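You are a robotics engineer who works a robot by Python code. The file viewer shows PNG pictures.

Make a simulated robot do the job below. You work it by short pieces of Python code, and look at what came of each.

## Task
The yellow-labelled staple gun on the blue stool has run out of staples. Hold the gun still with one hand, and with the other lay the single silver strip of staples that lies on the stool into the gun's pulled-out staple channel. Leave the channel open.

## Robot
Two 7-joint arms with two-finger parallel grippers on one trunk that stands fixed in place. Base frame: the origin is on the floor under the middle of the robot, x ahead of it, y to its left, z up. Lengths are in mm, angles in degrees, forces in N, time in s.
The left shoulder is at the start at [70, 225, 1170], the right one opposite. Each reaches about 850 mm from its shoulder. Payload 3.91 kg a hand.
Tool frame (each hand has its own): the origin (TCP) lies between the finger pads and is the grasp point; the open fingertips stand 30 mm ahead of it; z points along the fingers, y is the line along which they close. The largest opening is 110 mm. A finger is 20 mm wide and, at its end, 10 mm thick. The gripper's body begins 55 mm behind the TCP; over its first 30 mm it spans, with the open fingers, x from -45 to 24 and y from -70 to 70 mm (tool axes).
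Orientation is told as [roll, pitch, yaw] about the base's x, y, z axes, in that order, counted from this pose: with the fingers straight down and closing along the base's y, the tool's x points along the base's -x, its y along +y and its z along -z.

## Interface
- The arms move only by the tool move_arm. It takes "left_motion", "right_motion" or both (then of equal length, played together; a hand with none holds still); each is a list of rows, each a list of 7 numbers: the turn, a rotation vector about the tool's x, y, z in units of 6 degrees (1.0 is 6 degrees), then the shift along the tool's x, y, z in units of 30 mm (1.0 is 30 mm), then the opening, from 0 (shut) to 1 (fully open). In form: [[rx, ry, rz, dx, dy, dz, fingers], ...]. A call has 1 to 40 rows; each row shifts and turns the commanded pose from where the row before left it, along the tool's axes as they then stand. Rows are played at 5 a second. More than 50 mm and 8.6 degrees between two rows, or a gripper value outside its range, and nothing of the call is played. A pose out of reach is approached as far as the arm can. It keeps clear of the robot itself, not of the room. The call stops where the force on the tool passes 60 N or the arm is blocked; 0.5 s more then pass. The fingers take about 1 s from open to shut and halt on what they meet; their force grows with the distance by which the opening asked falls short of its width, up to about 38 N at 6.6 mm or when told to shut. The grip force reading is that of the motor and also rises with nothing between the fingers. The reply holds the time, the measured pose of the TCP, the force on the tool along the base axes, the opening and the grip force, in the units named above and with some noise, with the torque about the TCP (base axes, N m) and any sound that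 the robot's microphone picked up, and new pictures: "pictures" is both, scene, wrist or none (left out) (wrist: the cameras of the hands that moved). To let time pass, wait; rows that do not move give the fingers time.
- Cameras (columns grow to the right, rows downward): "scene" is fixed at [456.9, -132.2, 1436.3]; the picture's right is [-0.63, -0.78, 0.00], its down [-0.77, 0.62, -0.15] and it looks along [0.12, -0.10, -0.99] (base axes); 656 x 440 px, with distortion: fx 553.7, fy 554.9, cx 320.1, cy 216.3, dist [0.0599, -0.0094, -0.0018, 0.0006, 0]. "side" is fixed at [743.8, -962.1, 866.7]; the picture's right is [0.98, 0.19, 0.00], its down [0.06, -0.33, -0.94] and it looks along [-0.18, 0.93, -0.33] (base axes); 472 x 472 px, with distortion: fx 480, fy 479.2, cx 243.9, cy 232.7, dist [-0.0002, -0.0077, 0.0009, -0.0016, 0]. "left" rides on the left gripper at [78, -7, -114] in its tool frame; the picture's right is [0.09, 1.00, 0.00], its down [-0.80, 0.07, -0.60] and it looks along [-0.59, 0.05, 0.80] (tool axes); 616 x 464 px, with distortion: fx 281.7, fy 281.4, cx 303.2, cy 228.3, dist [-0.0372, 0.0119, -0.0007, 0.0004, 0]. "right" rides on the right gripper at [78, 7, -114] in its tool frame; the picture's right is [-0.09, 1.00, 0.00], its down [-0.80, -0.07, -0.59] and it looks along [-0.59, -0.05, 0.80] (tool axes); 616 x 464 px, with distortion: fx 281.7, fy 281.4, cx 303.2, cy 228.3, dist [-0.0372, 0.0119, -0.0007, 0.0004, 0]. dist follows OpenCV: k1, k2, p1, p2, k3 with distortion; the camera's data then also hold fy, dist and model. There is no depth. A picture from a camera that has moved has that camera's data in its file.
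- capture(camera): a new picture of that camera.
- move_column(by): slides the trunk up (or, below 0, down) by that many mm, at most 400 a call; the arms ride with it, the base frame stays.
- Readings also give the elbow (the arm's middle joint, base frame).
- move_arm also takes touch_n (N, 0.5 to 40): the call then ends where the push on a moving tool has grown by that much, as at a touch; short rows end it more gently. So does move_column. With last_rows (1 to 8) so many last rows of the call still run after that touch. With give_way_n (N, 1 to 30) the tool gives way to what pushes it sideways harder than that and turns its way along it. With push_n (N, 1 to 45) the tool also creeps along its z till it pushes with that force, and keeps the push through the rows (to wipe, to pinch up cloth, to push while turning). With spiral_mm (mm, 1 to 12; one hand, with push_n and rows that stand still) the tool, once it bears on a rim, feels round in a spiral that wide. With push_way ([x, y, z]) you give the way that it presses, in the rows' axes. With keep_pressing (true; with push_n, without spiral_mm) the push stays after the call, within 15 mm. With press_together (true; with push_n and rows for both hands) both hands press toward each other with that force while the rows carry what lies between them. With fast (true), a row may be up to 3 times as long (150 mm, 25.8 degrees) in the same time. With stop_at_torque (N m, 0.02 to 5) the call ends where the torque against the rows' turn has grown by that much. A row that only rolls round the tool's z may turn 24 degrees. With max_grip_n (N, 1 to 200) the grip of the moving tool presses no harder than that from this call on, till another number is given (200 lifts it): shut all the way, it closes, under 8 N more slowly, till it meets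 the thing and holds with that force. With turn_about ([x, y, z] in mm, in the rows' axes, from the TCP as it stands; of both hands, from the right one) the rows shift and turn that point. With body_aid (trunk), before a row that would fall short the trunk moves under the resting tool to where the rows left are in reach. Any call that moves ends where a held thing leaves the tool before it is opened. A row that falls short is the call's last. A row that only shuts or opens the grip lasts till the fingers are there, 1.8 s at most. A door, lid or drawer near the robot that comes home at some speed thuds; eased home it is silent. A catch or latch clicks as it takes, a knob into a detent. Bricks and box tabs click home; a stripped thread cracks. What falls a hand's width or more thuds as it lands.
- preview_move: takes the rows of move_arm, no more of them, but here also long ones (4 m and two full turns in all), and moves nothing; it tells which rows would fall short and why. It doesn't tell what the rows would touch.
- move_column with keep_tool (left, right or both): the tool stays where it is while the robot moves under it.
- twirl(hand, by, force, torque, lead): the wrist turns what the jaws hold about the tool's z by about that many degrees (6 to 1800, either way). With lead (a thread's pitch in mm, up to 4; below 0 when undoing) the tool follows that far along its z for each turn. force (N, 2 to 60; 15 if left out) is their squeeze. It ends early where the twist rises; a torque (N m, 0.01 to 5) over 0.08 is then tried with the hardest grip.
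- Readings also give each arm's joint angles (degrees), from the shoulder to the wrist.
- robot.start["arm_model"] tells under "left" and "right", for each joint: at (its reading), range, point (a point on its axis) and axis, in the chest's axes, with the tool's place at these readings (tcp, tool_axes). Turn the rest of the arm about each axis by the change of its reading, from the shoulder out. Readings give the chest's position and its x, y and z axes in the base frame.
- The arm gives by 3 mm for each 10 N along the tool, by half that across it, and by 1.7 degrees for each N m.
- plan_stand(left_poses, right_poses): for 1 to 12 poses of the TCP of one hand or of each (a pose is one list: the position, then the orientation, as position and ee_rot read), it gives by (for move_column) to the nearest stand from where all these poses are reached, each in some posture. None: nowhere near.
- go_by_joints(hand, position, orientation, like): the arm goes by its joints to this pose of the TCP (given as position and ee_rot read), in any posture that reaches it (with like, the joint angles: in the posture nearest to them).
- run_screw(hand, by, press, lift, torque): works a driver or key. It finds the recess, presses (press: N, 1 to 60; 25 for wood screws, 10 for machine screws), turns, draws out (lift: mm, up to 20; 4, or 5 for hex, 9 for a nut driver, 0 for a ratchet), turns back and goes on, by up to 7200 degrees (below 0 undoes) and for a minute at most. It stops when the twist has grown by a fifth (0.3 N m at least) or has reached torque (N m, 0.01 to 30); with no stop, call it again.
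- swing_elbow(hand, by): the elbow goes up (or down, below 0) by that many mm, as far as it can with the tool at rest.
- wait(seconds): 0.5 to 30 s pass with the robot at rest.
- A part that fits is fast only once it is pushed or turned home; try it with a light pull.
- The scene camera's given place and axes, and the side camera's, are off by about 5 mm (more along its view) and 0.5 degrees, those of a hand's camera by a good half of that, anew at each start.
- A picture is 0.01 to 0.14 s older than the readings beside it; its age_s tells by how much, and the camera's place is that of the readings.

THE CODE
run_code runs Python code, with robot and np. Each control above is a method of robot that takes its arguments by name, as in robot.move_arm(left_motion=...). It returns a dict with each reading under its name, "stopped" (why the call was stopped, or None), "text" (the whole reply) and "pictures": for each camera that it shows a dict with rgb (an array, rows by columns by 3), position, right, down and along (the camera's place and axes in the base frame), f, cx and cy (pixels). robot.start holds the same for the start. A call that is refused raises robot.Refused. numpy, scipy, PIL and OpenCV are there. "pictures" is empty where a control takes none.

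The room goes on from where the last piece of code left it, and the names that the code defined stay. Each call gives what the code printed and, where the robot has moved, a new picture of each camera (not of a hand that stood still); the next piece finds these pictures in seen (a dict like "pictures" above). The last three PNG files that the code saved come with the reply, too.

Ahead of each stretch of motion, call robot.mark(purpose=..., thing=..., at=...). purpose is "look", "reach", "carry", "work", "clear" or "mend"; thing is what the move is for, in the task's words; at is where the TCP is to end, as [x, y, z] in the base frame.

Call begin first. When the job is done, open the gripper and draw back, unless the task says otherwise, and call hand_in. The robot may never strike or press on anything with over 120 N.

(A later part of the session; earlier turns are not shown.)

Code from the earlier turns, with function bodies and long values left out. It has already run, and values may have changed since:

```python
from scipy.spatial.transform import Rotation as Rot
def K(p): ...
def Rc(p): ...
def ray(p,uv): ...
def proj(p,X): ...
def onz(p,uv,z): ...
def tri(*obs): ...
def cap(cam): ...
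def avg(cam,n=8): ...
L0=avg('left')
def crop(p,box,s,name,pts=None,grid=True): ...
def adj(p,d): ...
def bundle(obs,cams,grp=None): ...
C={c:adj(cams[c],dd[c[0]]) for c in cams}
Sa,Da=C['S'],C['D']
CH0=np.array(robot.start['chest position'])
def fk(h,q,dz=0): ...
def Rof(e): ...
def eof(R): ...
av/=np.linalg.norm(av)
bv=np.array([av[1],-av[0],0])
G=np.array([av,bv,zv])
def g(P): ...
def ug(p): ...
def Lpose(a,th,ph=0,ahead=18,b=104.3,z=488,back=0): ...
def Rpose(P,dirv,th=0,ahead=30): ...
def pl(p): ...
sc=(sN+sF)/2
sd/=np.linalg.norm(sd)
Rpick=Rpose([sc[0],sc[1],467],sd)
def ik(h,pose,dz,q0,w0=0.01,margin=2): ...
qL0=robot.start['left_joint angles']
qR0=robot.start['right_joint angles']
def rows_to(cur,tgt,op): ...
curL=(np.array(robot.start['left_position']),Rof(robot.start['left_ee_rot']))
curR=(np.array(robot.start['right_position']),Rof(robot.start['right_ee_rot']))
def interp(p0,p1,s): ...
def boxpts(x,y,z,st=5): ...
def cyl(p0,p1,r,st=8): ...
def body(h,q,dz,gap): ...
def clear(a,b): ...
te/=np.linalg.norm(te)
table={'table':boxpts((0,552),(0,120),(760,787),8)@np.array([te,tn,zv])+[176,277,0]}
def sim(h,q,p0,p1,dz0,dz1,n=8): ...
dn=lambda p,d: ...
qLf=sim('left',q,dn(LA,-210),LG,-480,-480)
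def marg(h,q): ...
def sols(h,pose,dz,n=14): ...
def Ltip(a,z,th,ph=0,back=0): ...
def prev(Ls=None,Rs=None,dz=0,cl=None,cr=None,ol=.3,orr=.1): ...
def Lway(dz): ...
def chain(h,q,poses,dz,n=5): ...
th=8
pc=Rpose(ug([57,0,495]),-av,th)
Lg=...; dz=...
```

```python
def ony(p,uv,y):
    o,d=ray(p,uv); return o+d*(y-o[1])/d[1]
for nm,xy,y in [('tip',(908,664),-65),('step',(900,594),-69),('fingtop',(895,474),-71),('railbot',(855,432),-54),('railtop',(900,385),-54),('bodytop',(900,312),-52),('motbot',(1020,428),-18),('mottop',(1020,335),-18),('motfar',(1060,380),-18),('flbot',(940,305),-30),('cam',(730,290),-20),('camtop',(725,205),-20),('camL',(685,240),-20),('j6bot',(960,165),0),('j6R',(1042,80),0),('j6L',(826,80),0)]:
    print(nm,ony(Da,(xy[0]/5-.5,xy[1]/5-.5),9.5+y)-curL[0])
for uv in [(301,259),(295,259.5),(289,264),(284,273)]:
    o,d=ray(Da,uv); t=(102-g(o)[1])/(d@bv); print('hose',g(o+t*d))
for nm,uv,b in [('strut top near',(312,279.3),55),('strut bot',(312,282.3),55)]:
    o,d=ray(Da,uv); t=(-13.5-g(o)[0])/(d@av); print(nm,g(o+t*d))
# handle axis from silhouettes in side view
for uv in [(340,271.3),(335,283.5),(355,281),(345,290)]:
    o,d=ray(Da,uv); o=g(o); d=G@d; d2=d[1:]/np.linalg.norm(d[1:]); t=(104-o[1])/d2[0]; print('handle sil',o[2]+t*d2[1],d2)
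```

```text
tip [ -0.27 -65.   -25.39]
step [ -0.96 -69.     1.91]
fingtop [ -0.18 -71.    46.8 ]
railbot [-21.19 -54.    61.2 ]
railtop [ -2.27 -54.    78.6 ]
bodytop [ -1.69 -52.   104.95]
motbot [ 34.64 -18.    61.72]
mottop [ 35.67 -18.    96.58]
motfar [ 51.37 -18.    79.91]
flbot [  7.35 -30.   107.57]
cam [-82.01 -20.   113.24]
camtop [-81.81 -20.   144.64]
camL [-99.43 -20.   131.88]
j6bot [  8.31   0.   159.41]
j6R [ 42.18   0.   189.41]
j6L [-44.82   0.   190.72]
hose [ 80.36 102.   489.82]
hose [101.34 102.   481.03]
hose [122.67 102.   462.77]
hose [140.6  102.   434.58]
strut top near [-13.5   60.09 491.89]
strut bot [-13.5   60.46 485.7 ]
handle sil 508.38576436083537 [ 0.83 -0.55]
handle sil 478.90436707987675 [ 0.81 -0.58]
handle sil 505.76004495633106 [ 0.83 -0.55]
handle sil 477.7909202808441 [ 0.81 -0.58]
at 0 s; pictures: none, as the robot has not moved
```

```python
gun={'strut':ug(boxpts((-14,0),(15,90),(485,492),2)),'butt':cyl(ug([1,104,488.5]),ug([14,104,488.5]),22,3),'coup':cyl(ug([14,104,488.5]),ug([60,104,488.5]),9.5,3),'trig':ug(boxpts((-125,-85),(66,74),(483,495),2)),'hose':cyl(ug([60,103,489]),ug([100,102,484]),5)}
th=8; pc=Rpose(ug([57,0,495]),-av,th)
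for dz in (-400,):
  qr,e,_=ik('right',pc,dz,[103,5,-131,45,-70,45,0]); br=body('right',qr,dz,20); print(qr.round())
  for thl,a in ((44,-38),(48,-39),(52,-41)):
    for ph in (6,10,14):
        Lg=Ltip(a,488,thl,ph); ql,e,er=ik('left',Lg,dz,qLf); bl=body('left',ql,dz,33)
        print(dz,thl,ph,ql.round(),round(e,1),clear(bl,br)[:2],clear(bl,gun),prev([Lway(dz),Ltip(a,488,thl,ph,back=60),Lg],dz=dz)[:100])
```

```text
[ 105.    7. -131.   46.  -71.   45.    1.]
-400 44 6 [ 76. -21.  23.   4.  -7. -47. -34.] 5.2 [(1, 'body', 'body'), (19, 'fl', 'body')] [(3, 'fing', 'butt'), (3, 'fing', 'strut'), (21, 'fing', 'coup')] left hand would fall short: row 3 (row 3: the arm is stretched; short by 6.0 mm and 0.0 degrees; the
-400 44 10 [ 76. -21.  30.   4.  -3. -49. -39.] 9.3 [(1, 'body', 'body'), (23, 'fl', 'body')] [(2, 'fing', 'butt'), (2, 'fing', 'strut'), (18, 'fing', 'coup')] left hand would fall short: row 3 (row 3: the arm is stretched; short by 11.0 mm and 0.0 degrees; th
-400 44 14 [ 76. -21.  35.   6.  -1. -52. -41.] 13.6 [(3, 'body', 'body'), (26, 'fl', 'body')] [(1, 'fing', 'butt'), (2, 'fing', 'strut'), (15, 'fing', 'coup')] left hand would fall short: row 2, 3 (row 2: the arm would meet the robot's body; short by 129.0 mm 
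-400 48 6 [ 73. -21.  22.   8. -11. -45. -32.] 0.0 [(1, 'body', 'body'), (21, 'fl', 'body')] [(5, 'fing', 'butt'), (5, 'fing', 'strut'), (22, 'fing', 'coup')] every row is in reach
-400 48 10 [ 75. -21.  35.   5.  -2. -47. -44.] 3.4 [(3, 'body', 'body'), (25, 'fl', 'body')] [(4, 'fing', 'butt'), (5, 'fing', 'strut'), (20, 'fing', 'coup')] every row is in reach
-400 48 14 [ 75. -21.  39.   6.  -1. -49. -45.] 7.7 [(6, 'body', 'body'), (28, 'fl', 'body')] [(1, 'fing', 'butt'), (4, 'fing', 'strut'), (17, 'fing', 'coup')] left hand would fall short: row 3 (row 3: joint 4 at its end (1 is at the shoulder); short by 10.0 m
-400 52 6 [ 68. -20.  14.  14. -22. -42. -21.] 0.0 [(1, 'body', 'body'), (21, 'fl', 'body')] [(4, 'fing', 'butt'), (5, 'fing', 'strut'), (21, 'fing', 'coup')] every row is in reach
-400 52 10 [ 71. -21.  31.   8. -11. -45. -37.] 0.0 [(5, 'body', 'body'), (27, 'fl', 'body')] [(4, 'fing', 'butt'), (6, 'fing', 'strut'), (21, 'fing', 'coup')] every row is in reach
-400 52 14 [ 74. -21.  44.   6.  -1. -46. -50.] 3.2 [(9, 'body', 'body'), (31, 'body', 'fing')] [(2, 'fing', 'butt'), (6, 'fing', 'strut'), (19, 'fing', 'coup')] every row is in reach
at 0 s; pictures: scene, side
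```

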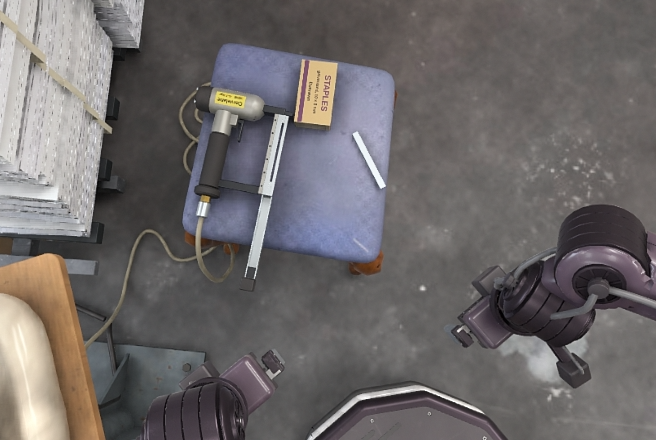

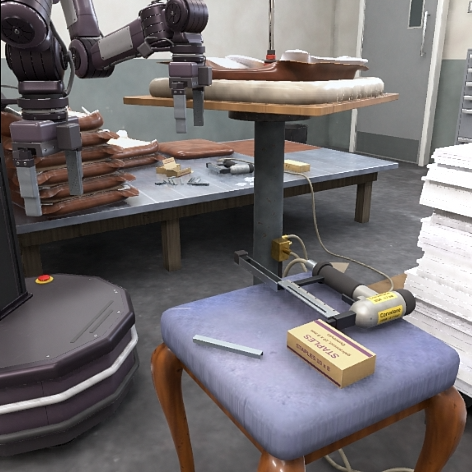

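```python
from scipy.interpolate import CubicSpline, PchipInterpolator
from scipy.spatial.transform import RotationSpline
def body(h,q,dz,gap):
    p,R,P,A=fk(h,q,dz); sy=-7 if h=='left' else 7
    cc=boxpts((-14,14),(-14,14),(-14,14),4)@Rot.from_euler('y',-36,degrees=True).as_matrix().T+[86,sy,-126]
    parts={'fing':np.vstack([boxpts((-10,10),(s*gap/2,s*(gap/2+14)),(-58,30)) for s in(1,-1)]),
     'body':np.vstack([boxpts((-23,23),(-54,54),(-102,-58)),boxpts((-45,-22),(-20,20),(-95,-56))]),
     'fl':cyl([0,0,-100],[0,0,-150],36),'cam':np.vstack([cc,boxpts((30,80),(sy-8,sy+8),(-135,-122))])}
    parts={k:v@R.T+p for k,v in parts.items()}
    parts['j6']=cyl(P[5]-A[5]*42,P[5]+A[5]*42,37); parts['j5']=cyl(P[4]-A[4]*45,P[4]+A[4]*45,42)
    parts['fore']=cyl(P[3],P[4],40); parts['elb']=cyl(P[3]-A[3]*55,P[3]+A[3]*55,50); parts['up']=cyl(P[1],P[3],48)
    return parts
def spline(ps):
    d=[max(np.linalg.norm(b[0]-a[0]),5.5*np.degrees(Rot.from_matrix(a[1].T@b[1]).magnitude()),1e-3) for a,b in zip(ps[:-1],ps[1:])]
    t=np.r_[0,np.cumsum(d)];L=t[-1];t/=L
    fp=PchipInterpolator(t,[p[0] for p in ps]); R0=ps[0][1]
    fr=PchipInterpolator(t,[Rot.from_matrix(R0.T@p[1]).as_rotvec() for p in ps])
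    return (lambda s:(fp(s),R0@Rot.from_rotvec(fr(s)).as_matrix())),L
def mkrows(ps,n,o0,o1):
    f,L=spline(ps); u=np.linspace(0,1,n+1); s=(1-np.cos(np.pi*u))/2*.75+.25*u
    P=[f(x) for x in s]
    return [rows_to(P[i],P[i+1],o1 if o0 is None else o0+(o1-o0)*min(1,(i+1)/(0.6*n))) for i in range(n)]
def pose(r,h): return (np.array(r[h+'_position'],float),Rof(r[h+'_ee_rot']))
Lg=Ltip(-43,488,58); dz=-390
ql,e,er=ik('left',Lg,dz,qLf); bl=body('left',ql,dz,33)
gun['hose']=np.vstack([cyl(ug([60,103,489]),ug([100,102,483]),5),cyl(ug([100,102,483]),ug([123,102,463]),5)])
for off in (0,8):
    qr,e,_=ik('right',Rpose(ug([62-off,0,495]),-av,0),dz,[103,5,-131,45,-70,45,0]); print(ql.round(),qr.round(),clear(bl,body('right',qr,dz,20)),clear(bl,gun))
LA=(np.array([655.,-95,790]),Rof([0,-55,-36])); LW=(np.array([550.,-35,785]),Rof([0,-32,-10]))
RA=Rpose([sc[0]+12*sd[0],sc[1]+12*sd[1],535+195],sd,8)
q=sim('left',qL0,curL,LW,0,0);q=sim('left',q,LW,LA,0,0)
for d in (-80,-110,-140,-195): print(clear(body('left',q,d,60),table)[:2])
q=sim('left',q,dn(LA,-195),dn(LA,-195),-195,-390);q=sim('left',q,dn(LA,-195),Ltip(-43,488,58,back=60),-390,-390)
q=sim('right',qR0,curR,RA,0,0)
ml=mkrows([curL,LW,LA],14,None,.56); mr=mkrows([curR,RA],14,None,.3)
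print(np.abs(np.array(ml)).max(0),np.abs(np.array(mr)).max(0))
print(robot.preview_move(left_motion=ml,right_motion=mr)['text'])
pk=Rpose([sc[0],sc[1],520],sd,0); pc=Rpose(ug([60,0,520]),-av,0)
print(prev([dn(LW,dz),dn(LA,dz),dn(LA,-195),Ltip(-43,488,58,back=50),Lg,Lg,Lg,Lg,Lg],[dn(interp(curR,RA,.5),dz),dn(RA,dz),dn(RA,-195),Rpose([sc[0],sc[1],490],sd),Rpick,pk,interp(pk,pc,.5),pc,Rpose(ug([60,0,495]),-av,0)],dz=dz))
```

```text
[ 58. -20.   7.  27. -24. -36. -21.] [ 106.    9. -127.   56.  -70.   32.    8.] [(6, 'body', 'body'), (16, 'fl', 'body'), (21, 'j6', 'body')] [(2, 'fing', 'butt'), (2, 'fing', 'strut'), (10, 'cam', 'hose')]
[ 58. -20.   7.  27. -24. -36. -21.] [ 106.    8. -128.   54.  -69.   33.    7.] [(6, 'body', 'body'), (17, 'fl', 'body'), (26, 'body', 'fing')] [(2, 'fing', 'butt'), (2, 'fing', 'strut'), (10, 'cam', 'hose')]
left 0 [ 21.   3. -44.  88.   6. -75.  29.] 0.0 0.0 elbow [190. 225. 894.] (65, 'elb', 'table')
left 0 [ 30.  -3. -34.  64. -14. -34.  17.] 0.0 0.0 elbow [232. 197. 918.] (90, 'elb', 'table')
[(13, 'elb', 'table'), (33, 'fore', 'table')]
[(2, 'elb', 'table'), (16, 'fore', 'table')]
[(2, 'elb', 'table'), (6, 'up', 'table')]
[(2, 'elb', 'table'), (9, 'up', 'table')]
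left -390 [ 41.  -4. -27.  81. -36. -57.  37.] 0.0 0.0 elbow [279. 196. 565.] (40, 'up', 'table')
left -390 [ 50.  -5. -20.  52. -43. -33.  19.] 0.0 0.0 elbow [310. 191. 602.] (31, 'up', 'table')
right 0 [ 48.  37. -35.  56. -80. -42.  98.] 0.0 0.0 elbow [ 263. -397. 1016.] 
[0.56 0.97 0.54 0.7  0.25 0.44 0.56] [0.02 0.13 0.22 0.93 0.11 0.2  0.3 ]
every row is in reach
every row is in reach
at 0 s; pictures: scene, side
```

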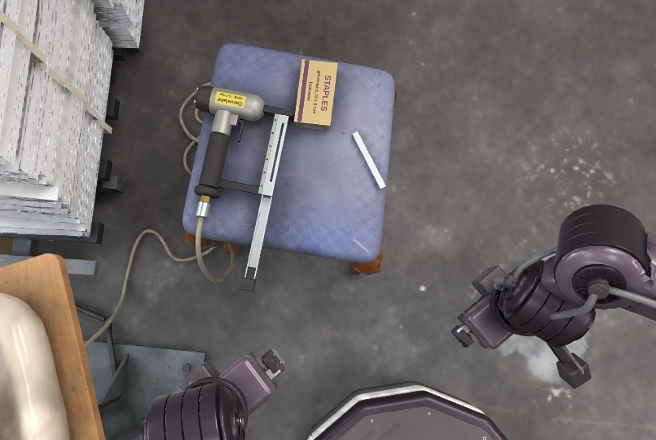

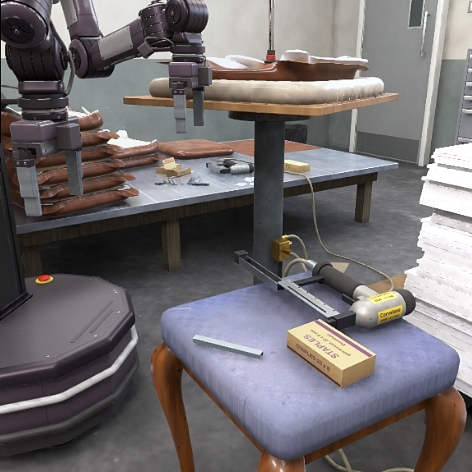

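```python
dz=-400
Lg=Ltip(-45,488,56,5)
RA=Rpose([sc[0]+12*sd[0],sc[1]+12*sd[1],535+200],sd,8)
for P_,e_ in (([625,-125,790],eof(Lg[1])),([640,-130,790],[0,-58,-44]),([630,-135,780],[0,-60,-48])):
    LA=(np.array(P_,float),Rof(e_)); print(P_,e_)
    q=sim('left',qL0,curL,LA,0,0,14)
    print([clear(body('left',q,d,60),table)[0] for d in (-80,-110,-140,-200)])
    ml=mkrows([curL,LA],14,None,.56); mr=mkrows([curR,RA],14,None,.3)
    print(np.linalg.norm(np.array(ml)[:,:3],axis=1).max()*6,robot.preview_move(left_motion=ml,right_motion=mr)['text'])
    print(prev([dn(interp(curL,LA,.5),dz),dn(LA,dz),dn(LA,-200),Ltip(-45,488,56,5,back=50),Lg,Lg,Lg,Lg,Lg],[dn(interp(curR,RA,.5),dz),dn(RA,dz),dn(RA,-200),Rpose([sc[0],sc[1],490],sd),Rpick,pk,interp(pk,pc,.5),pc,Rpose(ug([60,0,495]),-av,0)],dz=dz))
```

```text
[625, -125, 790] [ -8.89 -55.68 -42.76]
left 0 [ 24. -18.  -8.  61. -30. -40.  -8.] 0.0 0.0 elbow [204. 131. 917.] (76, 'j5', 'table')
[(50, 'j5', 'table'), (43, 'j5', 'table'), (38, 'j5', 'table'), (53, 'j5', 'table')]
7.3341082432126194 every row is in reach
every row is in reach
[640, -130, 790] [0, -58, -44]
left 0 [ 25. -13. -21.  61. -18. -32.  -2.] 0.0 0.0 elbow [210. 152. 914.] (90, 'elb', 'table')
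[(48, 'elb', 'table'), (46, 'elb', 'table'), (46, 'elb', 'table'), (45, 'elb', 'table')]
7.269928185260042 every row is in reach
every row is in reach
[630, -135, 780] [0, -60, -48]
left 0 [ 24. -13. -18.  60. -23. -29.  -6.] 0.0 0.0 elbow [205. 149. 912.] (79, 'j5', 'table')
[(54, 'elb', 'table'), (52, 'elb', 'table'), (50, 'elb', 'table'), (48, 'elb', 'table')]
7.653845219082793 every row is in reach
every row is in reach
at 0 s; pictures: scene, side
```

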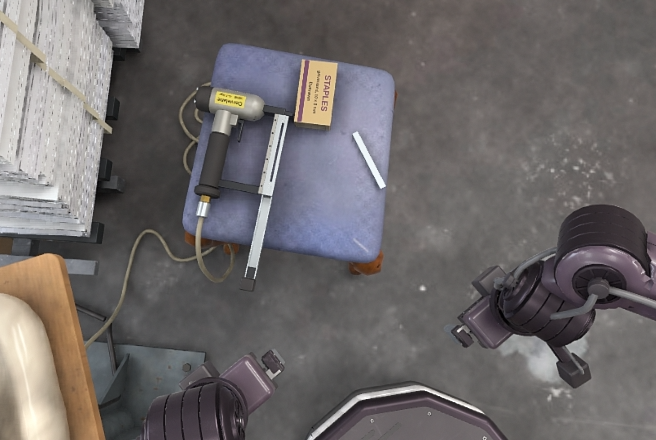

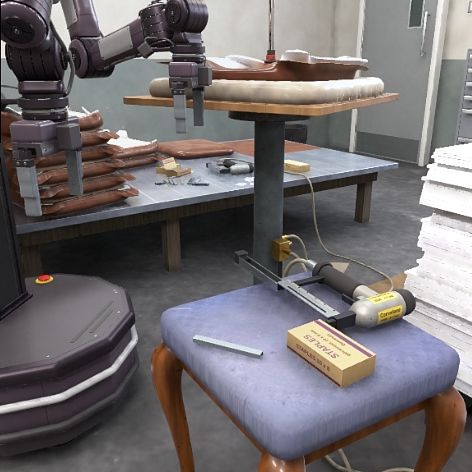

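```python
LA=(np.array([633.,-128,790]),Rof([-3,-57,-45]))
ml=mkrows([curL,LA],14,None,.56); mr=mkrows([curR,RA],14,None,.3)
robot.mark(purpose='reach',thing='staple gun (left hand) and strip of staples (right hand)',at=[float(v) for v in LA[0]])
r=robot.move_arm(left_motion=ml,right_motion=mr)
print(r['text']); print(pl(LA),pl(RA))
dzc=r['chest position'][2]-CH0[2]
print([clear(body('left',r['left_joint angles'],dzc+d,60),table)[0] for d in (-50,-80,-110,-140,-200)])
```

```text
t: 4.3
left_position: [631.5, -126.4, 792.7]
left_ee_rot: [-3.1, -57.0, -45.1]
left_ft_force: [-0.3, 0.0, -0.4]
left_ft_torque: [0.03, 0.01, 0.02]
left_finger_gap: 62.1
left_grasp_force: 0.0
left_joint angles: [28.1, -5.6, -28.6, 63.8, -25.8, -30.3, 11.7]
left_elbow: [229.7, 187.9, 916.7]
right_position: [584.0, -359.2, 763.3]
right_ee_rot: [0.0, -7.9, -12.6]
right_ft_force: [-0.6, -0.9, 0.1]
right_ft_torque: [-0.01, 0.01, -0.01]
right_finger_gap: 32.8
right_grasp_force: 0.0
right_joint angles: [55.9, 43.6, -55.5, 60.9, -77.2, -28.1, 107.8]
right_elbow: [269.3, -419.0, 1051.9]
left joints allow a turn about the tool's z of: [300.0, -10.0]
right joints allow a turn about the tool's z of: [70.0, -310.0]
trunk travel left (down, up): [-665.0, 275.0]
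chest position: [5.2, -2.1, 1168.1]
chest axes: [[1.0, 0.0, -0.0044], [0.0, 1.0, 0.0018], [0.0044, -0.0018, 1.0]]
[633.0, -128.0, 790.0, -3.000000000000001, -56.99999999999999, -45.0] [585.8202787754839, -358.2227206653366, 764.7080420622472, -1.5902773407317584e-15, -7.999999999999986, -12.88524168376343]
[(36, 'elb', 'table'), (7, 'elb', 'table'), (4, 'elb', 'table'), (4, 'elb', 'table'), (14, 'elb', 'table')]
at 4 s; pictures: scene, right, left, side
```

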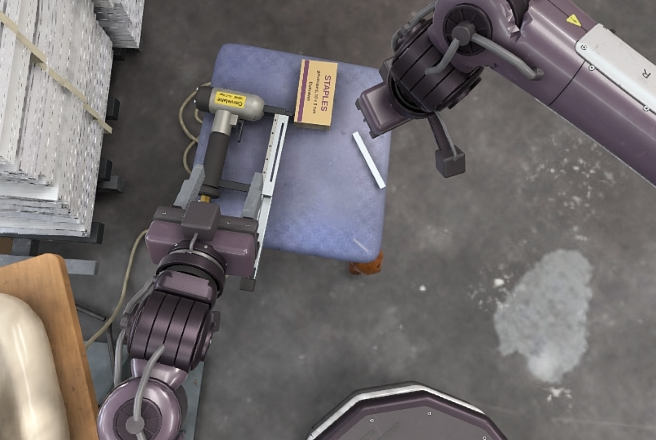

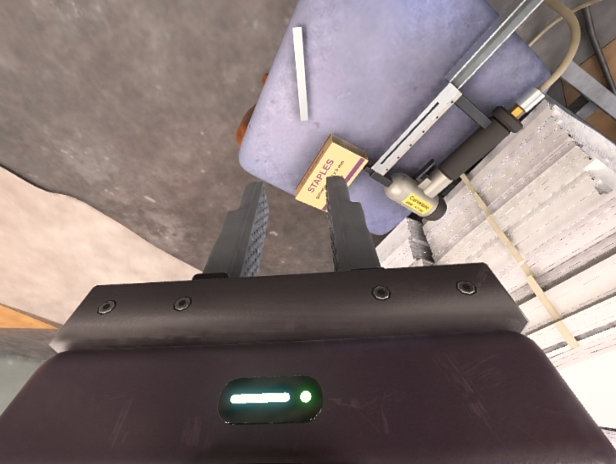

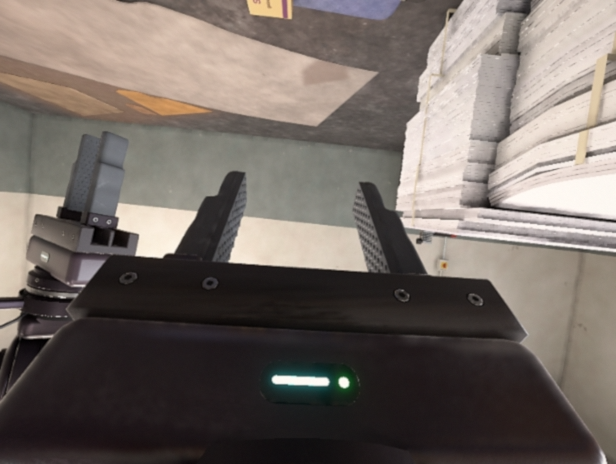

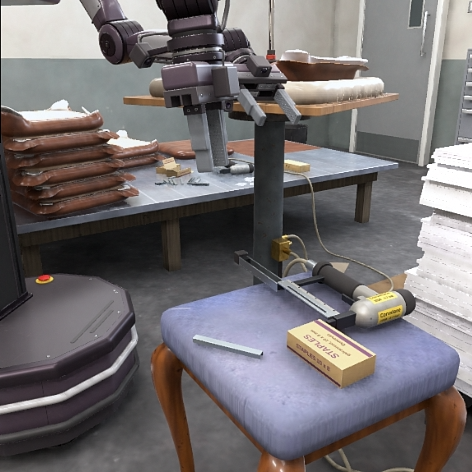

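```python
r1=r; S1=avg('scene',5);D1=avg('side',5);R1=avg('right',5)
cmdL,cmdR=LA,RA
q=np.array(r['left_joint angles']); P0=fk('left',q,dzc); print(P0[0],P0[2][3])
qq=q.copy()
for i in range(7):
    q0=qq+np.array([-1,-3,6,0,-3,0,-2]); qq,e,er=ik('left',(P0[0],P0[1]),dzc,q0,margin=0.1)
    print(qq.round(1),fk('left',qq,dzc)[2][3].round(1),min(clear(body('left',qq,dzc+d,60),table)[0] for d in (-80,-110,-140,-170,-200)))
ed=np.array([[176,277,784]])+np.outer(np.linspace(0,552,40),te)
pts=np.vstack([proj(C['L'],ed[10:]),proj(C['L'],ed[10:]-[0,0,20])])
crop(L0,(400,150,616,464),3,'a.png',pts)
crop(D1,(60,0,320,180),4,'b.png',np.vstack([proj(Da,ed),proj(Da,ed-[0,0,20]),proj(Da,P0[2])]))
```

```text
[ 628.41 -126.46  794.17] [225.06 185.53 914.03]
[ 26.8  -7.7 -25.2  63.8 -25.8 -31.7   7.6] [218.9 175.9 912. ] (17, 'elb', 'table')
[ 25.6  -9.7 -22.   63.8 -25.7 -33.1   3.7] [213.2 166.2 910.8] (32, 'elb', 'table')
[ 24.5 -11.8 -18.9  63.9 -25.4 -34.4  -0.3] [207.9 156.6 910.2] (42, 'elb', 'table')
[ 23.6 -13.9 -16.   63.9 -25.  -35.7  -4.1] [203.  147.1 910.3] (49, 'elb', 'table')
[ 22.8 -15.9 -13.2  64.  -24.6 -36.9  -7.9] [198.5 137.8 910.9] (53, 'j5', 'table')
[ 22.  -17.9 -10.5  64.1 -24.  -38.  -11.6] [194.3 128.6 912.1] (55, 'j5', 'table')
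[ 21.4 -19.9  -7.8  64.2 -23.3 -39.1 -15.4] [190.5 119.5 913.9] (56, 'j5', 'table')
at 4 s; pictures: a.png, b.png
```

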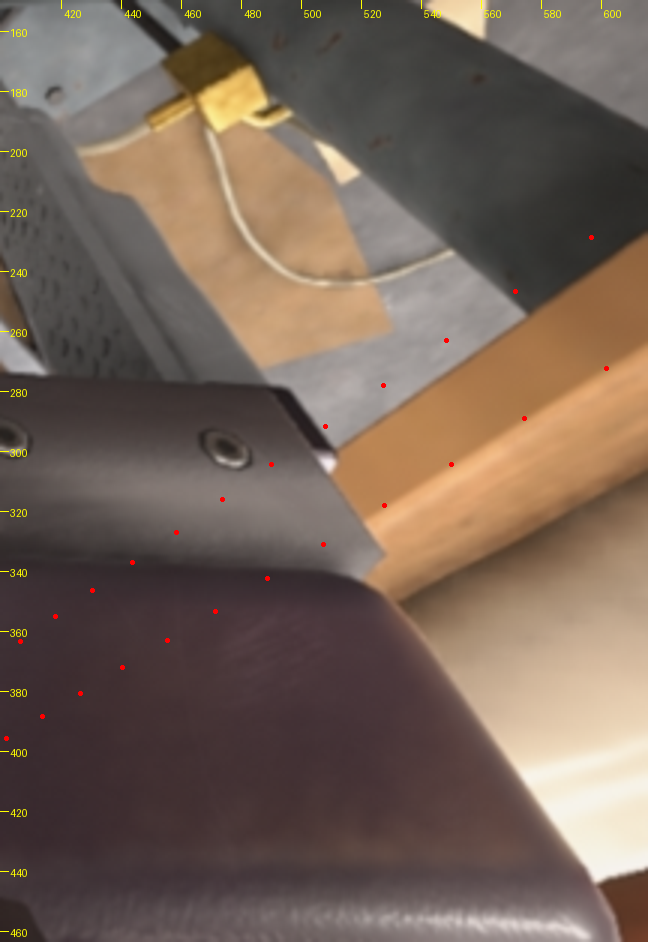

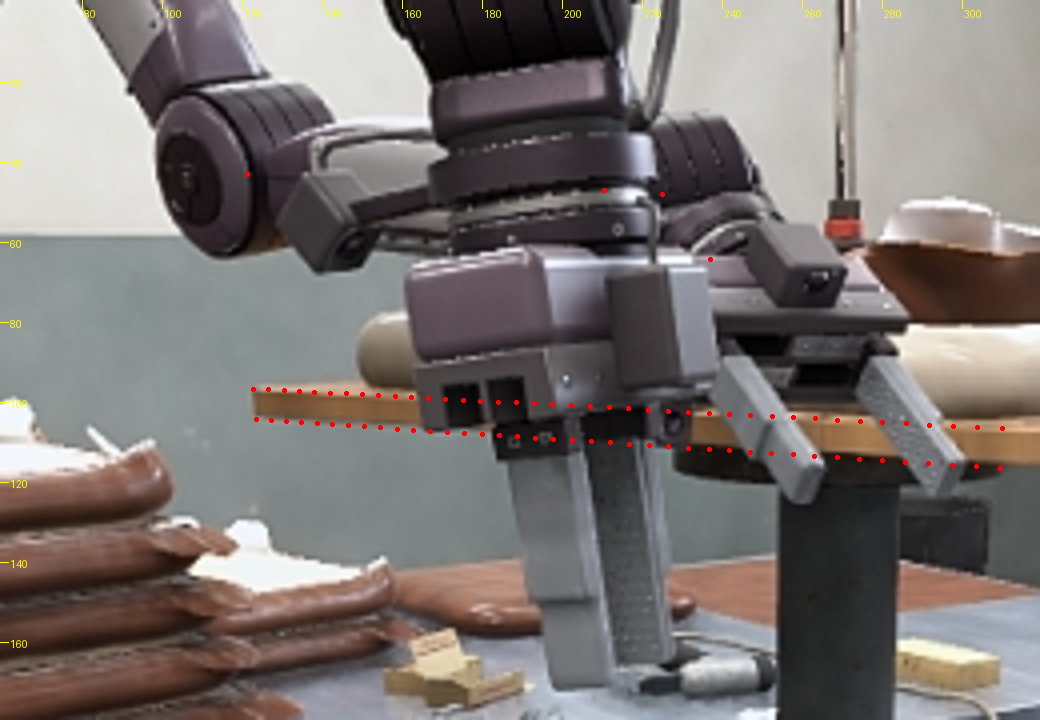

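```python
robot.mark(purpose='reach',thing='staple gun (left hand) and strip of staples (right hand)',at=[float(v) for v in LA[0]])
try:
    r=robot.swing_elbow(hand='left',by=-10)
    print(r['text'])
    dzc=r['chest position'][2]-CH0[2]
    print([clear(body('left',r['left_joint angles'],dzc+d,60),table)[0] for d in (-50,-80,-110,-140,-200)])
except robot.Refused as e: print('refused',e)
```

```text
t: 4.8
left_position: [631.6, -126.4, 792.4]
left_ee_rot: [-3.1, -57.1, -45.0]
left_ft_force: [0.9, 0.6, 0.0]
left_ft_torque: [-0.01, 0.02, -0.02]
left_finger_gap: 62.1
left_grasp_force: 0.1
left_joint angles: [28.1, -5.6, -28.6, 63.7, -25.8, -30.3, 11.7]
left_elbow: [229.7, 187.9, 916.7]
right_position: [584.2, -359.4, 763.2]
right_ee_rot: [0.0, -7.9, -12.6]
right_ft_force: [0.2, -1.3, -0.3]
right_ft_torque: [-0.01, -0.06, -0.02]
right_finger_gap: 32.8
right_grasp_force: 0.0
right_joint angles: [55.9, 43.6, -55.5, 60.9, -77.2, -28.1, 107.8]
right_elbow: [269.3, -419.0, 1051.9]
trunk travel left (down, up): [-665.0, 275.0]
chest position: [5.3, -2.2, 1168.1]
chest axes: [[1.0, 0.0, -0.0046], [0.0, 1.0, 0.0018], [0.0046, -0.0018, 1.0]]
[(36, 'elb', 'table'), (7, 'elb', 'table'), (4, 'elb', 'table'), (4, 'elb', 'table'), (14, 'elb', 'table')]
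at 5 s; pictures: scene, side
```

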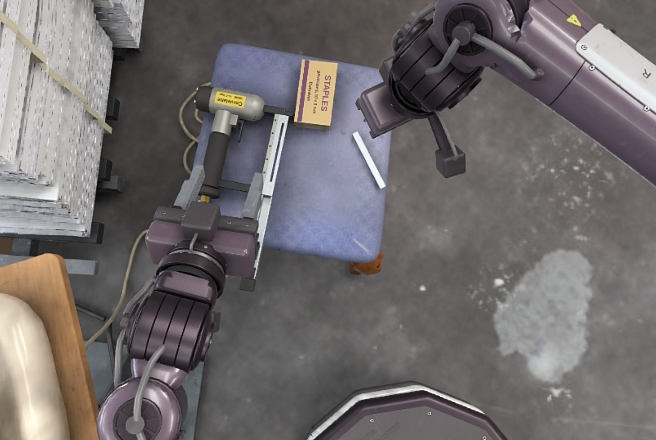

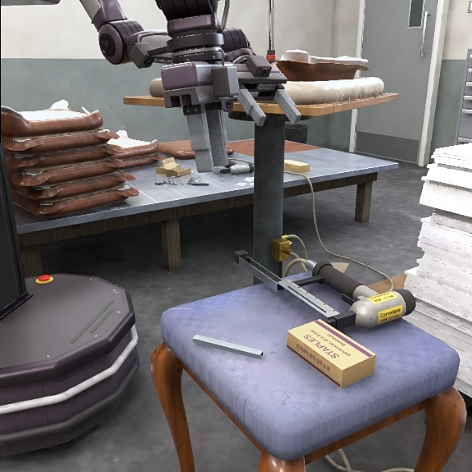

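```python
curL,curR=pose(r,'left'),pose(r,'right')
for j1 in (30,45,60,75):
    for j2 in (-8,-14,-20):
        p=fk('left',[j1,j2,0,6,-10,-30,0],dzc)[:2]
        print(j1,j2,p[0],prev([p])[:130])
for q in ([22,-14,-16,64,-25,-36,-4],[10,-6,-28,80,-25,-40,5]):
    p=fk('left',q,dzc)[:2]; print(q,p[0],prev([p])[:130])
```

```text
30 -8 [442.97  67.68 441.58] every row is in reach
30 -14 [432.55 -16.78 459.63] every row is in reach
30 -20 [417.77 -98.59 485.22] left hand would fall short: row 1 (row 1: the arm would meet the robot's body; short by 24.0 mm and 3.0 degrees; the last pose is 
45 -8 [618.32  67.68 563.02] every row is in reach
45 -14 [603.59 -16.78 577.76] left hand would fall short: row 1 (row 1: the arm would meet the robot's body; short by 6.0 mm and 1.0 degrees; another posture of
45 -20 [582.69 -98.59 598.66] left hand would fall short: row 1 (row 1: the arm is stretched; short by 11.0 mm and 2.0 degrees; the last pose is in reach with t
60 -8 [756.27  67.68 725.72] every row is in reach
60 -14 [738.22 -16.78 736.14] every row is in reach
60 -20 [712.63 -98.59 750.92] every row is in reach
75 -8 [847.41  67.68 918.58] every row is in reach
75 -14 [827.28 -16.78 923.97] every row is in reach
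75 -20 [798.73 -98.59 931.62] every row is in reach
[22, -14, -16, 64, -25, -36, -4] [ 617.38 -127.4   779.47] every row is in reach
[10, -6, -28, 80, -25, -40, 5] [ 522.43 -133.    751.19] every row is in reach
at 5 s; pictures: scene, side
```

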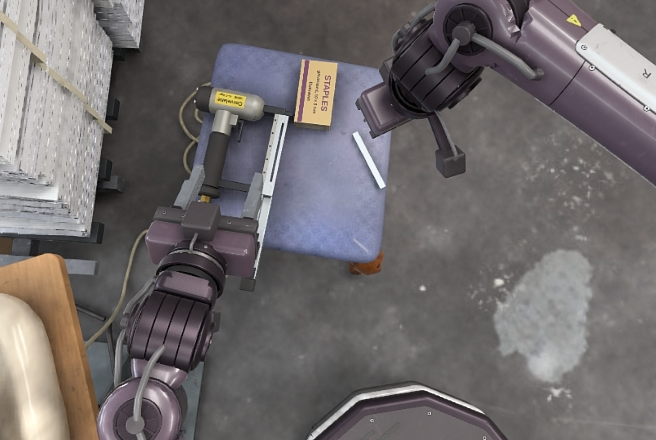

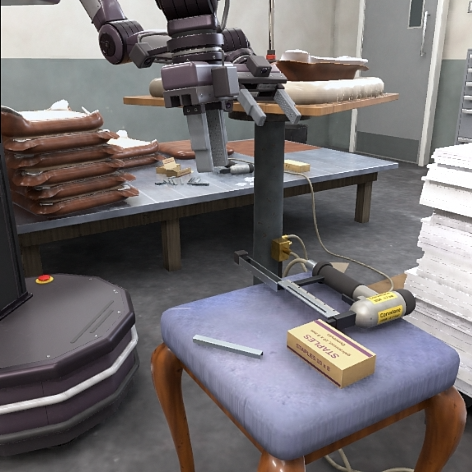

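```python
LA2=(LA[0]+[-75,0,0],LA[1])
sim('left',np.array(r['left_joint angles']),curL,LA2,0,0)
ml=mkrows([LA,LA2],4,None,.56)
print(robot.preview_move(left_motion=ml)['text'])
robot.mark(purpose='reach',thing='staple gun',at=[float(v) for v in LA2[0]])
r=robot.move_arm(left_motion=ml)
print(r['text'])
dzc=r['chest position'][2]-CH0[2]
print([clear(body('left',r['left_joint angles'],dzc+d,60),table)[0] for d in (-50,-80,-110,-140,-200,-260)])
```

```text
left 0 [ 16.  -2. -33.  81. -22. -35.  12.] 0.0 0.0 elbow [167. 205. 886.] (57, 'elb', 'table')
every row is in reach
t: 6.0
left_position: [557.9, -126.6, 791.0]
left_ee_rot: [-3.0, -57.1, -45.1]
left_ft_force: [-0.9, 0.3, -0.2]
left_ft_torque: [0.01, 0.01, 0.0]
left_finger_gap: 62.1
left_grasp_force: 0.1
left_joint angles: [15.0, -1.0, -32.8, 82.5, -22.0, -35.6, 12.3]
left_elbow: [167.2, 211.7, 885.6]
right_position: [584.1, -359.3, 763.3]
right_ee_rot: [0.0, -7.9, -12.6]
right_ft_force: [-1.2, -0.4, -0.1]
right_ft_torque: [0.01, 0.01, 0.02]
right_finger_gap: 32.8
right_grasp_force: 0.0
right_joint angles: [56.0, 43.5, -55.5, 60.7, -77.2, -28.1, 107.7]
right_elbow: [267.5, -419.3, 1049.9]
left joints allow a turn about the tool's z of: [290.0, -20.0]
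trunk travel left (down, up): [-665.0, 275.0]
chest position: [4.9, -2.2, 1169.0]
chest axes: [[1.0, 0.0, -0.0039], [0.0, 1.0, 0.0016], [0.0039, -0.0016, 1.0]]
[(9, 'elb', 'table'), (6, 'elb', 'table'), (8, 'elb', 'table'), (13, 'elb', 'table'), (26, 'up', 'table'), (35, 'up', 'table')]
at 6 s; pictures: scene, left, side
```

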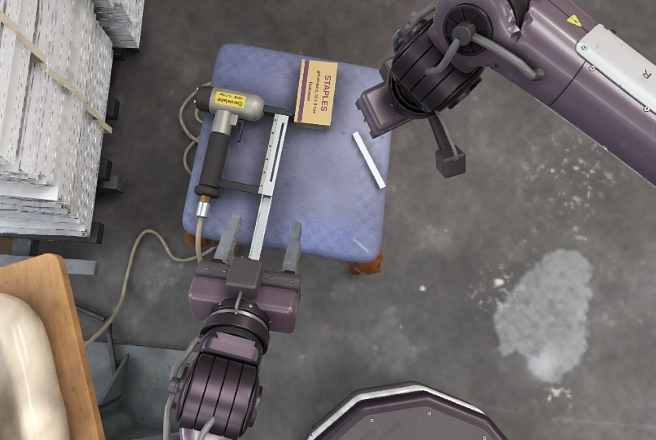

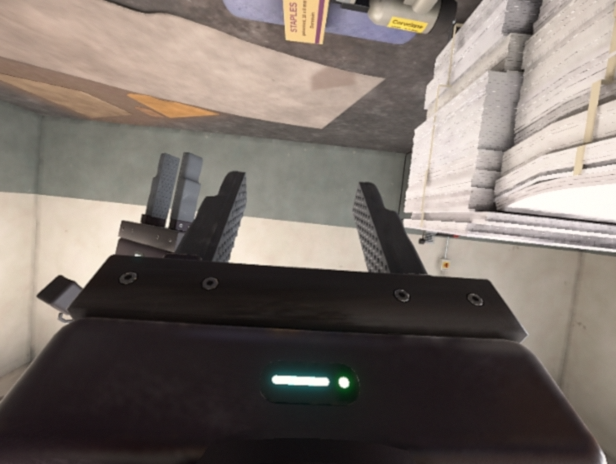

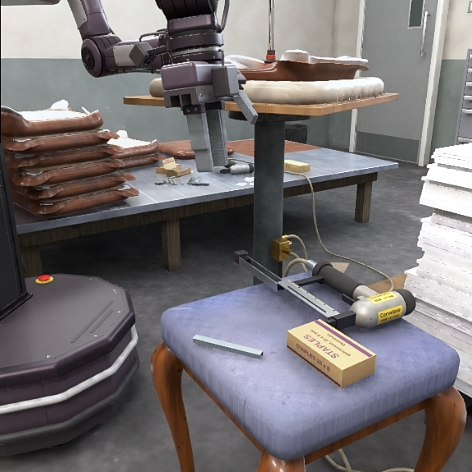

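```python
cmdL=LA2
q=np.array(r['left_joint angles']); P0=fk('left',q,dzc); print(P0[0],P0[2][3])
qq=q.copy()
for i in range(7):
    q0=qq+np.array([-1,-3,4,0,-3,0,-3]); qq,e,er=ik('left',(P0[0],P0[1]),dzc,q0,margin=0.1)
    print(qq.round(1),fk('left',qq,dzc)[2][3].round(1),min(clear(body('left',qq,dzc+d,60),table)[0] for d in (-80,-110,-140,-170,-200)))
```

```text
[ 553.9  -125.38  793.42] [163.21 208.27 884.02]
[ 13.3  -3.3 -30.   82.5 -22.3 -36.6   8.5] [155.3 197.  882.4] (22, 'elb', 'table')
[ 11.8  -5.8 -27.2  82.5 -22.4 -37.6   4.7] [147.6 185.2 881.5] (39, 'elb', 'table')
[ 10.3  -8.3 -24.5  82.5 -22.5 -38.7   0.7] [140.2 173.  881.5] (52, 'elb', 'table')
[  8.9 -10.8 -21.9  82.5 -22.4 -39.7  -3.2] [133.3 160.6 882.4] (64, 'elb', 'table')
[  7.7 -13.5 -19.3  82.5 -22.3 -40.7  -7.3] [126.9 148.1 884.1] (75, 'elb', 'table')
[  6.5 -16.1 -16.8  82.5 -22.  -41.7 -11.3] [121.  135.7 886.6] (83, 'j5', 'table')
[  5.5 -18.7 -14.4  82.5 -21.6 -42.7 -15.3] [115.7 123.3 889.8] (85, 'j5', 'table')
at 6 s; pictures: none, as the robot has not moved
```

```python
robot.mark(purpose='reach',thing='staple gun',at=[float(v) for v in LA2[0]])
try:
    r=robot.go_by_joints(hand='left',position=r['left_position'],orientation=r['left_ee_rot'],like=[12.0,-5.4,-27.6,82.5,-22.4,-37.5,5.3])
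    print(r['text'])
    dzc=r['chest position'][2]-CH0[2]
    print([clear(body('left',r['left_joint angles'],dzc+d,60),table)[0] for d in (-50,-80,-110,-140,-200,-260)])
except robot.Refused as e: print('refused',e)
```

```text
t: 6.7
left_position: [557.6, -127.9, 790.6]
left_ee_rot: [-3.1, -57.1, -45.1]
left_ft_force: [0.1, 0.4, -0.1]
left_ft_torque: [0.03, -0.02, 0.0]
left_finger_gap: 62.1
left_grasp_force: 0.0
left_joint angles: [12.7, -4.6, -28.6, 82.3, -22.6, -37.0, 6.7]
left_elbow: [150.0, 191.6, 884.0]
right_position: [583.9, -359.7, 763.2]
right_ee_rot: [0.1, -7.9, -12.6]
right_ft_force: [-0.2, 0.5, -0.3]
right_ft_torque: [-0.03, 0.01, 0.04]
right_finger_gap: 32.8
right_grasp_force: 0.0
right_joint angles: [55.9, 43.5, -55.6, 60.6, -77.0, -28.1, 107.6]
right_elbow: [265.0, -420.0, 1050.0]
trunk travel left (down, up): [-665.0, 275.0]
chest position: [4.2, -3.3, 1169.7]
chest axes: [[1.0, 0.0, -0.0039], [0.0, 1.0, 0.0021], [0.0039, -0.0021, 1.0]]
[(31, 'elb', 'table'), (31, 'elb', 'table'), (32, 'elb', 'table'), (33, 'elb', 'table'), (42, 'up', 'table'), (46, 'up', 'table')]
at 7 s; pictures: scene, side
```

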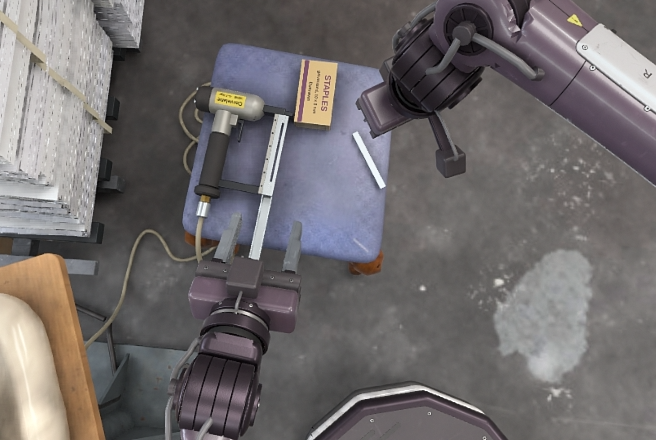

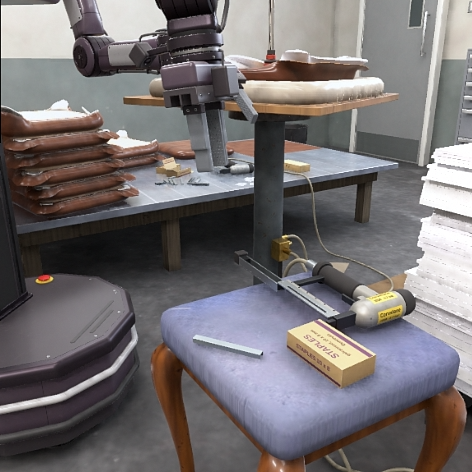

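```python
curL,curR=pose(r,'left'),pose(r,'right')
def simp(h,q,ps,dz0,dz1,n=8,show=True):
    f,L=spline(ps) if len(ps)>1 else ((lambda s:ps[0]),0)
    for s in np.linspace(0,1,n+1)[1:]:
        d=dz0+(dz1-dz0)*s; q,e,er=ik(h,f(s),d,q)
        if show: print(h,round(d),q.round(),round(e,1),fk(h,q,d)[2][3].round(),clear(body(h,q,d,60),table)[0] if h=='left' else '',clear(body(h,q,d,60),gun)[0] if h=='left' else '')
    return q
gun['chan']=ug(boxpts((-145,165),(-12,12),(475,498),4))
q=simp('left',np.array(r['left_joint angles']),[dn(curL,-210)],-210,-400,5)
q=simp('left',q,[dn(curL,-210),dn(Ltip(-45,488,56,5,back=40),35),Lg],-400,-400,10)
q=simp('right',np.array(r['right_joint angles']),[dn(curR,-210)],-210,-400,5)
q=simp('right',q,[dn(curR,-210),Rpick],-400,-400,3)
```

```text
left -248 [ 15.  -5. -28.  86. -25. -42.  11.] 0.0 [162. 190. 637.] (42, 'up', 'table') (57, 'fing', 'chan')
left -286 [ 17.  -4. -28.  90. -29. -47.  16.] 0.0 [173. 192. 603.] (42, 'up', 'table') (57, 'fing', 'chan')
left -324 [ 19.  -5. -27.  93. -34. -51.  22.] 0.0 [186. 189. 570.] (45, 'up', 'table') (57, 'fing', 'chan')
left -362 [ 23.  -6. -26.  96. -40. -56.  28.] 0.0 [201. 183. 540.] (51, 'up', 'table') (57, 'fing', 'chan')
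left -400 [ 27.  -8. -24.  97. -48. -60.  36.] 0.0 [220. 173. 514.] (59, 'up', 'table') (57, 'fing', 'chan')
left -400 [ 32.  -9. -19.  89. -51. -56.  35.] 0.0 [242. 171. 529.] (56, 'up', 'table') (56, 'fing', 'chan')
left -400 [ 37.  -9. -17.  81. -52. -53.  33.] 0.0 [262. 171. 544.] (48, 'j5', 'table') (58, 'fing', 'chan')
left -400 [ 41. -10. -14.  73. -52. -51.  30.] 0.0 [279. 170. 561.] (41, 'j5', 'table') (51, 'fing', 'butt')
left -400 [ 46. -10. -12.  65. -51. -48.  27.] 0.0 [294. 168. 578.] (40, 'j5', 'table') (39, 'fing', 'butt')
left -400 [ 50. -11. -10.  57. -49. -46.  23.] 0.0 [307. 165. 594.] (41, 'j5', 'table') (34, 'fing', 'butt')
left -400 [ 53. -12.  -8.  50. -47. -44.  18.] 0.0 [316. 161. 610.] (39, 'up', 'table') (33, 'fing', 'butt')
left -400 [ 56. -12.  -7.  44. -45. -43.  15.] 0.0 [324. 159. 624.] (38, 'up', 'table') (34, 'fing', 'butt')
left -400 [ 58. -15.  -2.  38. -40. -43.   6.] 0.0 [326. 148. 632.] (39, 'up', 'table') (31, 'fing', 'butt')
left -400 [ 61. -16.   0.  29. -35. -40.  -1.] 0.0 [330. 141. 646.] (39, 'up', 'table') (21, 'fing', 'butt')
left -400 [ 66. -18.   7.  15. -27. -35. -13.] 0.0 [338. 132. 671.] (39, 'up', 'table') (6, 'fing', 'strut')
right -248 [ 60.  44. -56.  62. -82. -27. 110.] 0.0 [ 271. -423.  817.]  
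right -286 [ 72.  48. -72.  67. -82. -16. 117.] 0.0 [ 275. -436.  823.]  
right -324 [ 83.  50. -85.  70. -82.  -8. 122.] 0.0 [ 277. -442.  823.]  
right -362 [ 95.  50. -96.  72. -82.  -1. 125.] 0.0 [ 277. -442.  822.]  
right -400 [ 105.   49. -106.   74.  -82.    6.  127.] 0.0 [ 275. -439.  818.]  
right -400 [ 102.   46. -106.   68.  -82.    8.  125.] 0.0 [ 289. -427.  811.]  
right -400 [ 100.   42. -107.   61.  -82.   10.  122.] 0.0 [ 303. -412.  803.]  
right -400 [  97.   38. -109.   53.  -82.   13.  118.] 0.0 [ 317. -394.  794.]
at 7 s; pictures: none, as the robot has not moved
```

```python
robot.mark(purpose='reach',thing='staple gun (left hand) and strip of staples (right hand)',at=[float(v) for v in dn(curL,-210)[0]])
r=robot.move_column(by=-210)
print(r['text'])
```

```text
t: 9.8
left_position: [558.0, -125.9, 580.3]
left_ee_rot: [-3.1, -57.1, -44.9]
left_ft_force: [0.2, 0.2, -0.9]
left_ft_torque: [0.0, -0.02, 0.0]
left_finger_gap: 62.1
left_grasp_force: 0.1
left_joint angles: [12.5, -5.1, -28.0, 82.1, -22.5, -37.2, 6.0]
left_elbow: [152.0, 188.2, 671.2]
right_position: [583.5, -358.5, 555.0]
right_ee_rot: [0.0, -7.9, -12.6]
right_ft_force: [-0.1, 0.1, -0.6]
right_ft_torque: [0.03, 0.01, -0.02]
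right_finger_gap: 32.8
right_grasp_force: 0.1
right_joint angles: [56.1, 43.4, -55.8, 60.4, -77.0, -28.0, 107.6]
right_elbow: [265.5, -418.8, 843.4]
trunk travel left (down, up): [-455.0, 485.0]
chest position: [3.8, -1.8, 959.5]
chest axes: [[1.0, 0.0, -0.004], [0.0, 1.0, 0.0017], [0.004, -0.0017, 1.0]]
at 10 s; pictures: scene, right, left, side
```

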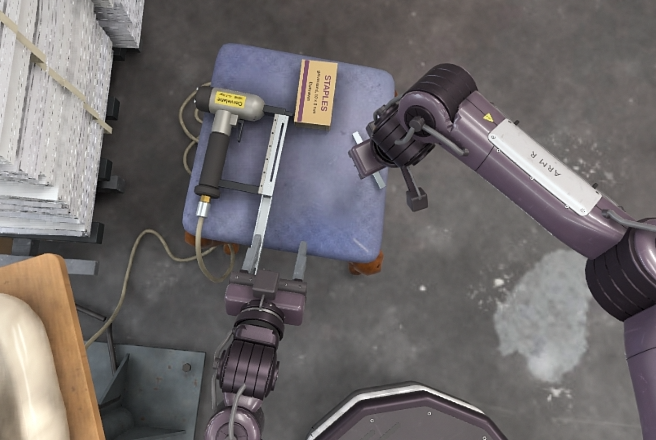

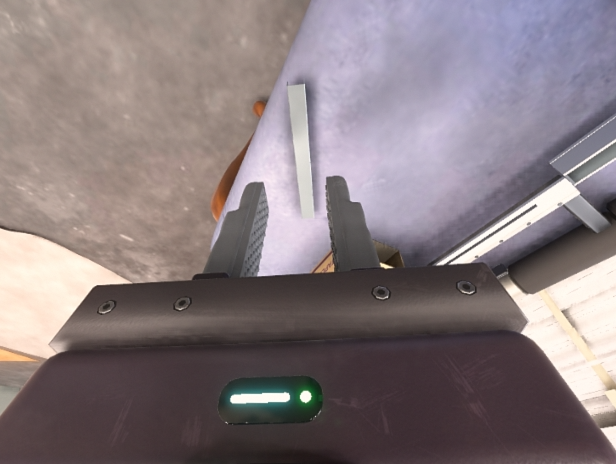

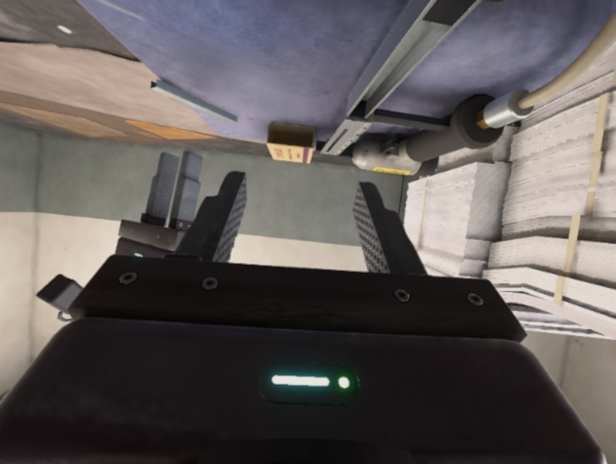

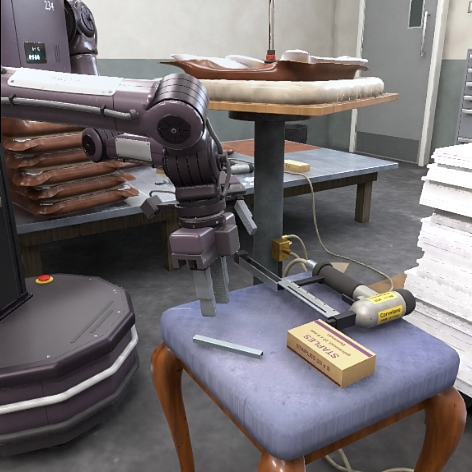

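```python
r2=r; S2=avg('scene',6);D2=avg('side',6);R2=avg('right',6);L2=avg('left',6)
crop(R2,(230,70,370,230),7,'a.png')
crop(L2,(310,0,550,190),5,'b.png')
crop(R1,(270,0,560,230),4,'c.png')
```

```text
at 10 s; pictures: a.png, b.png, c.png
```

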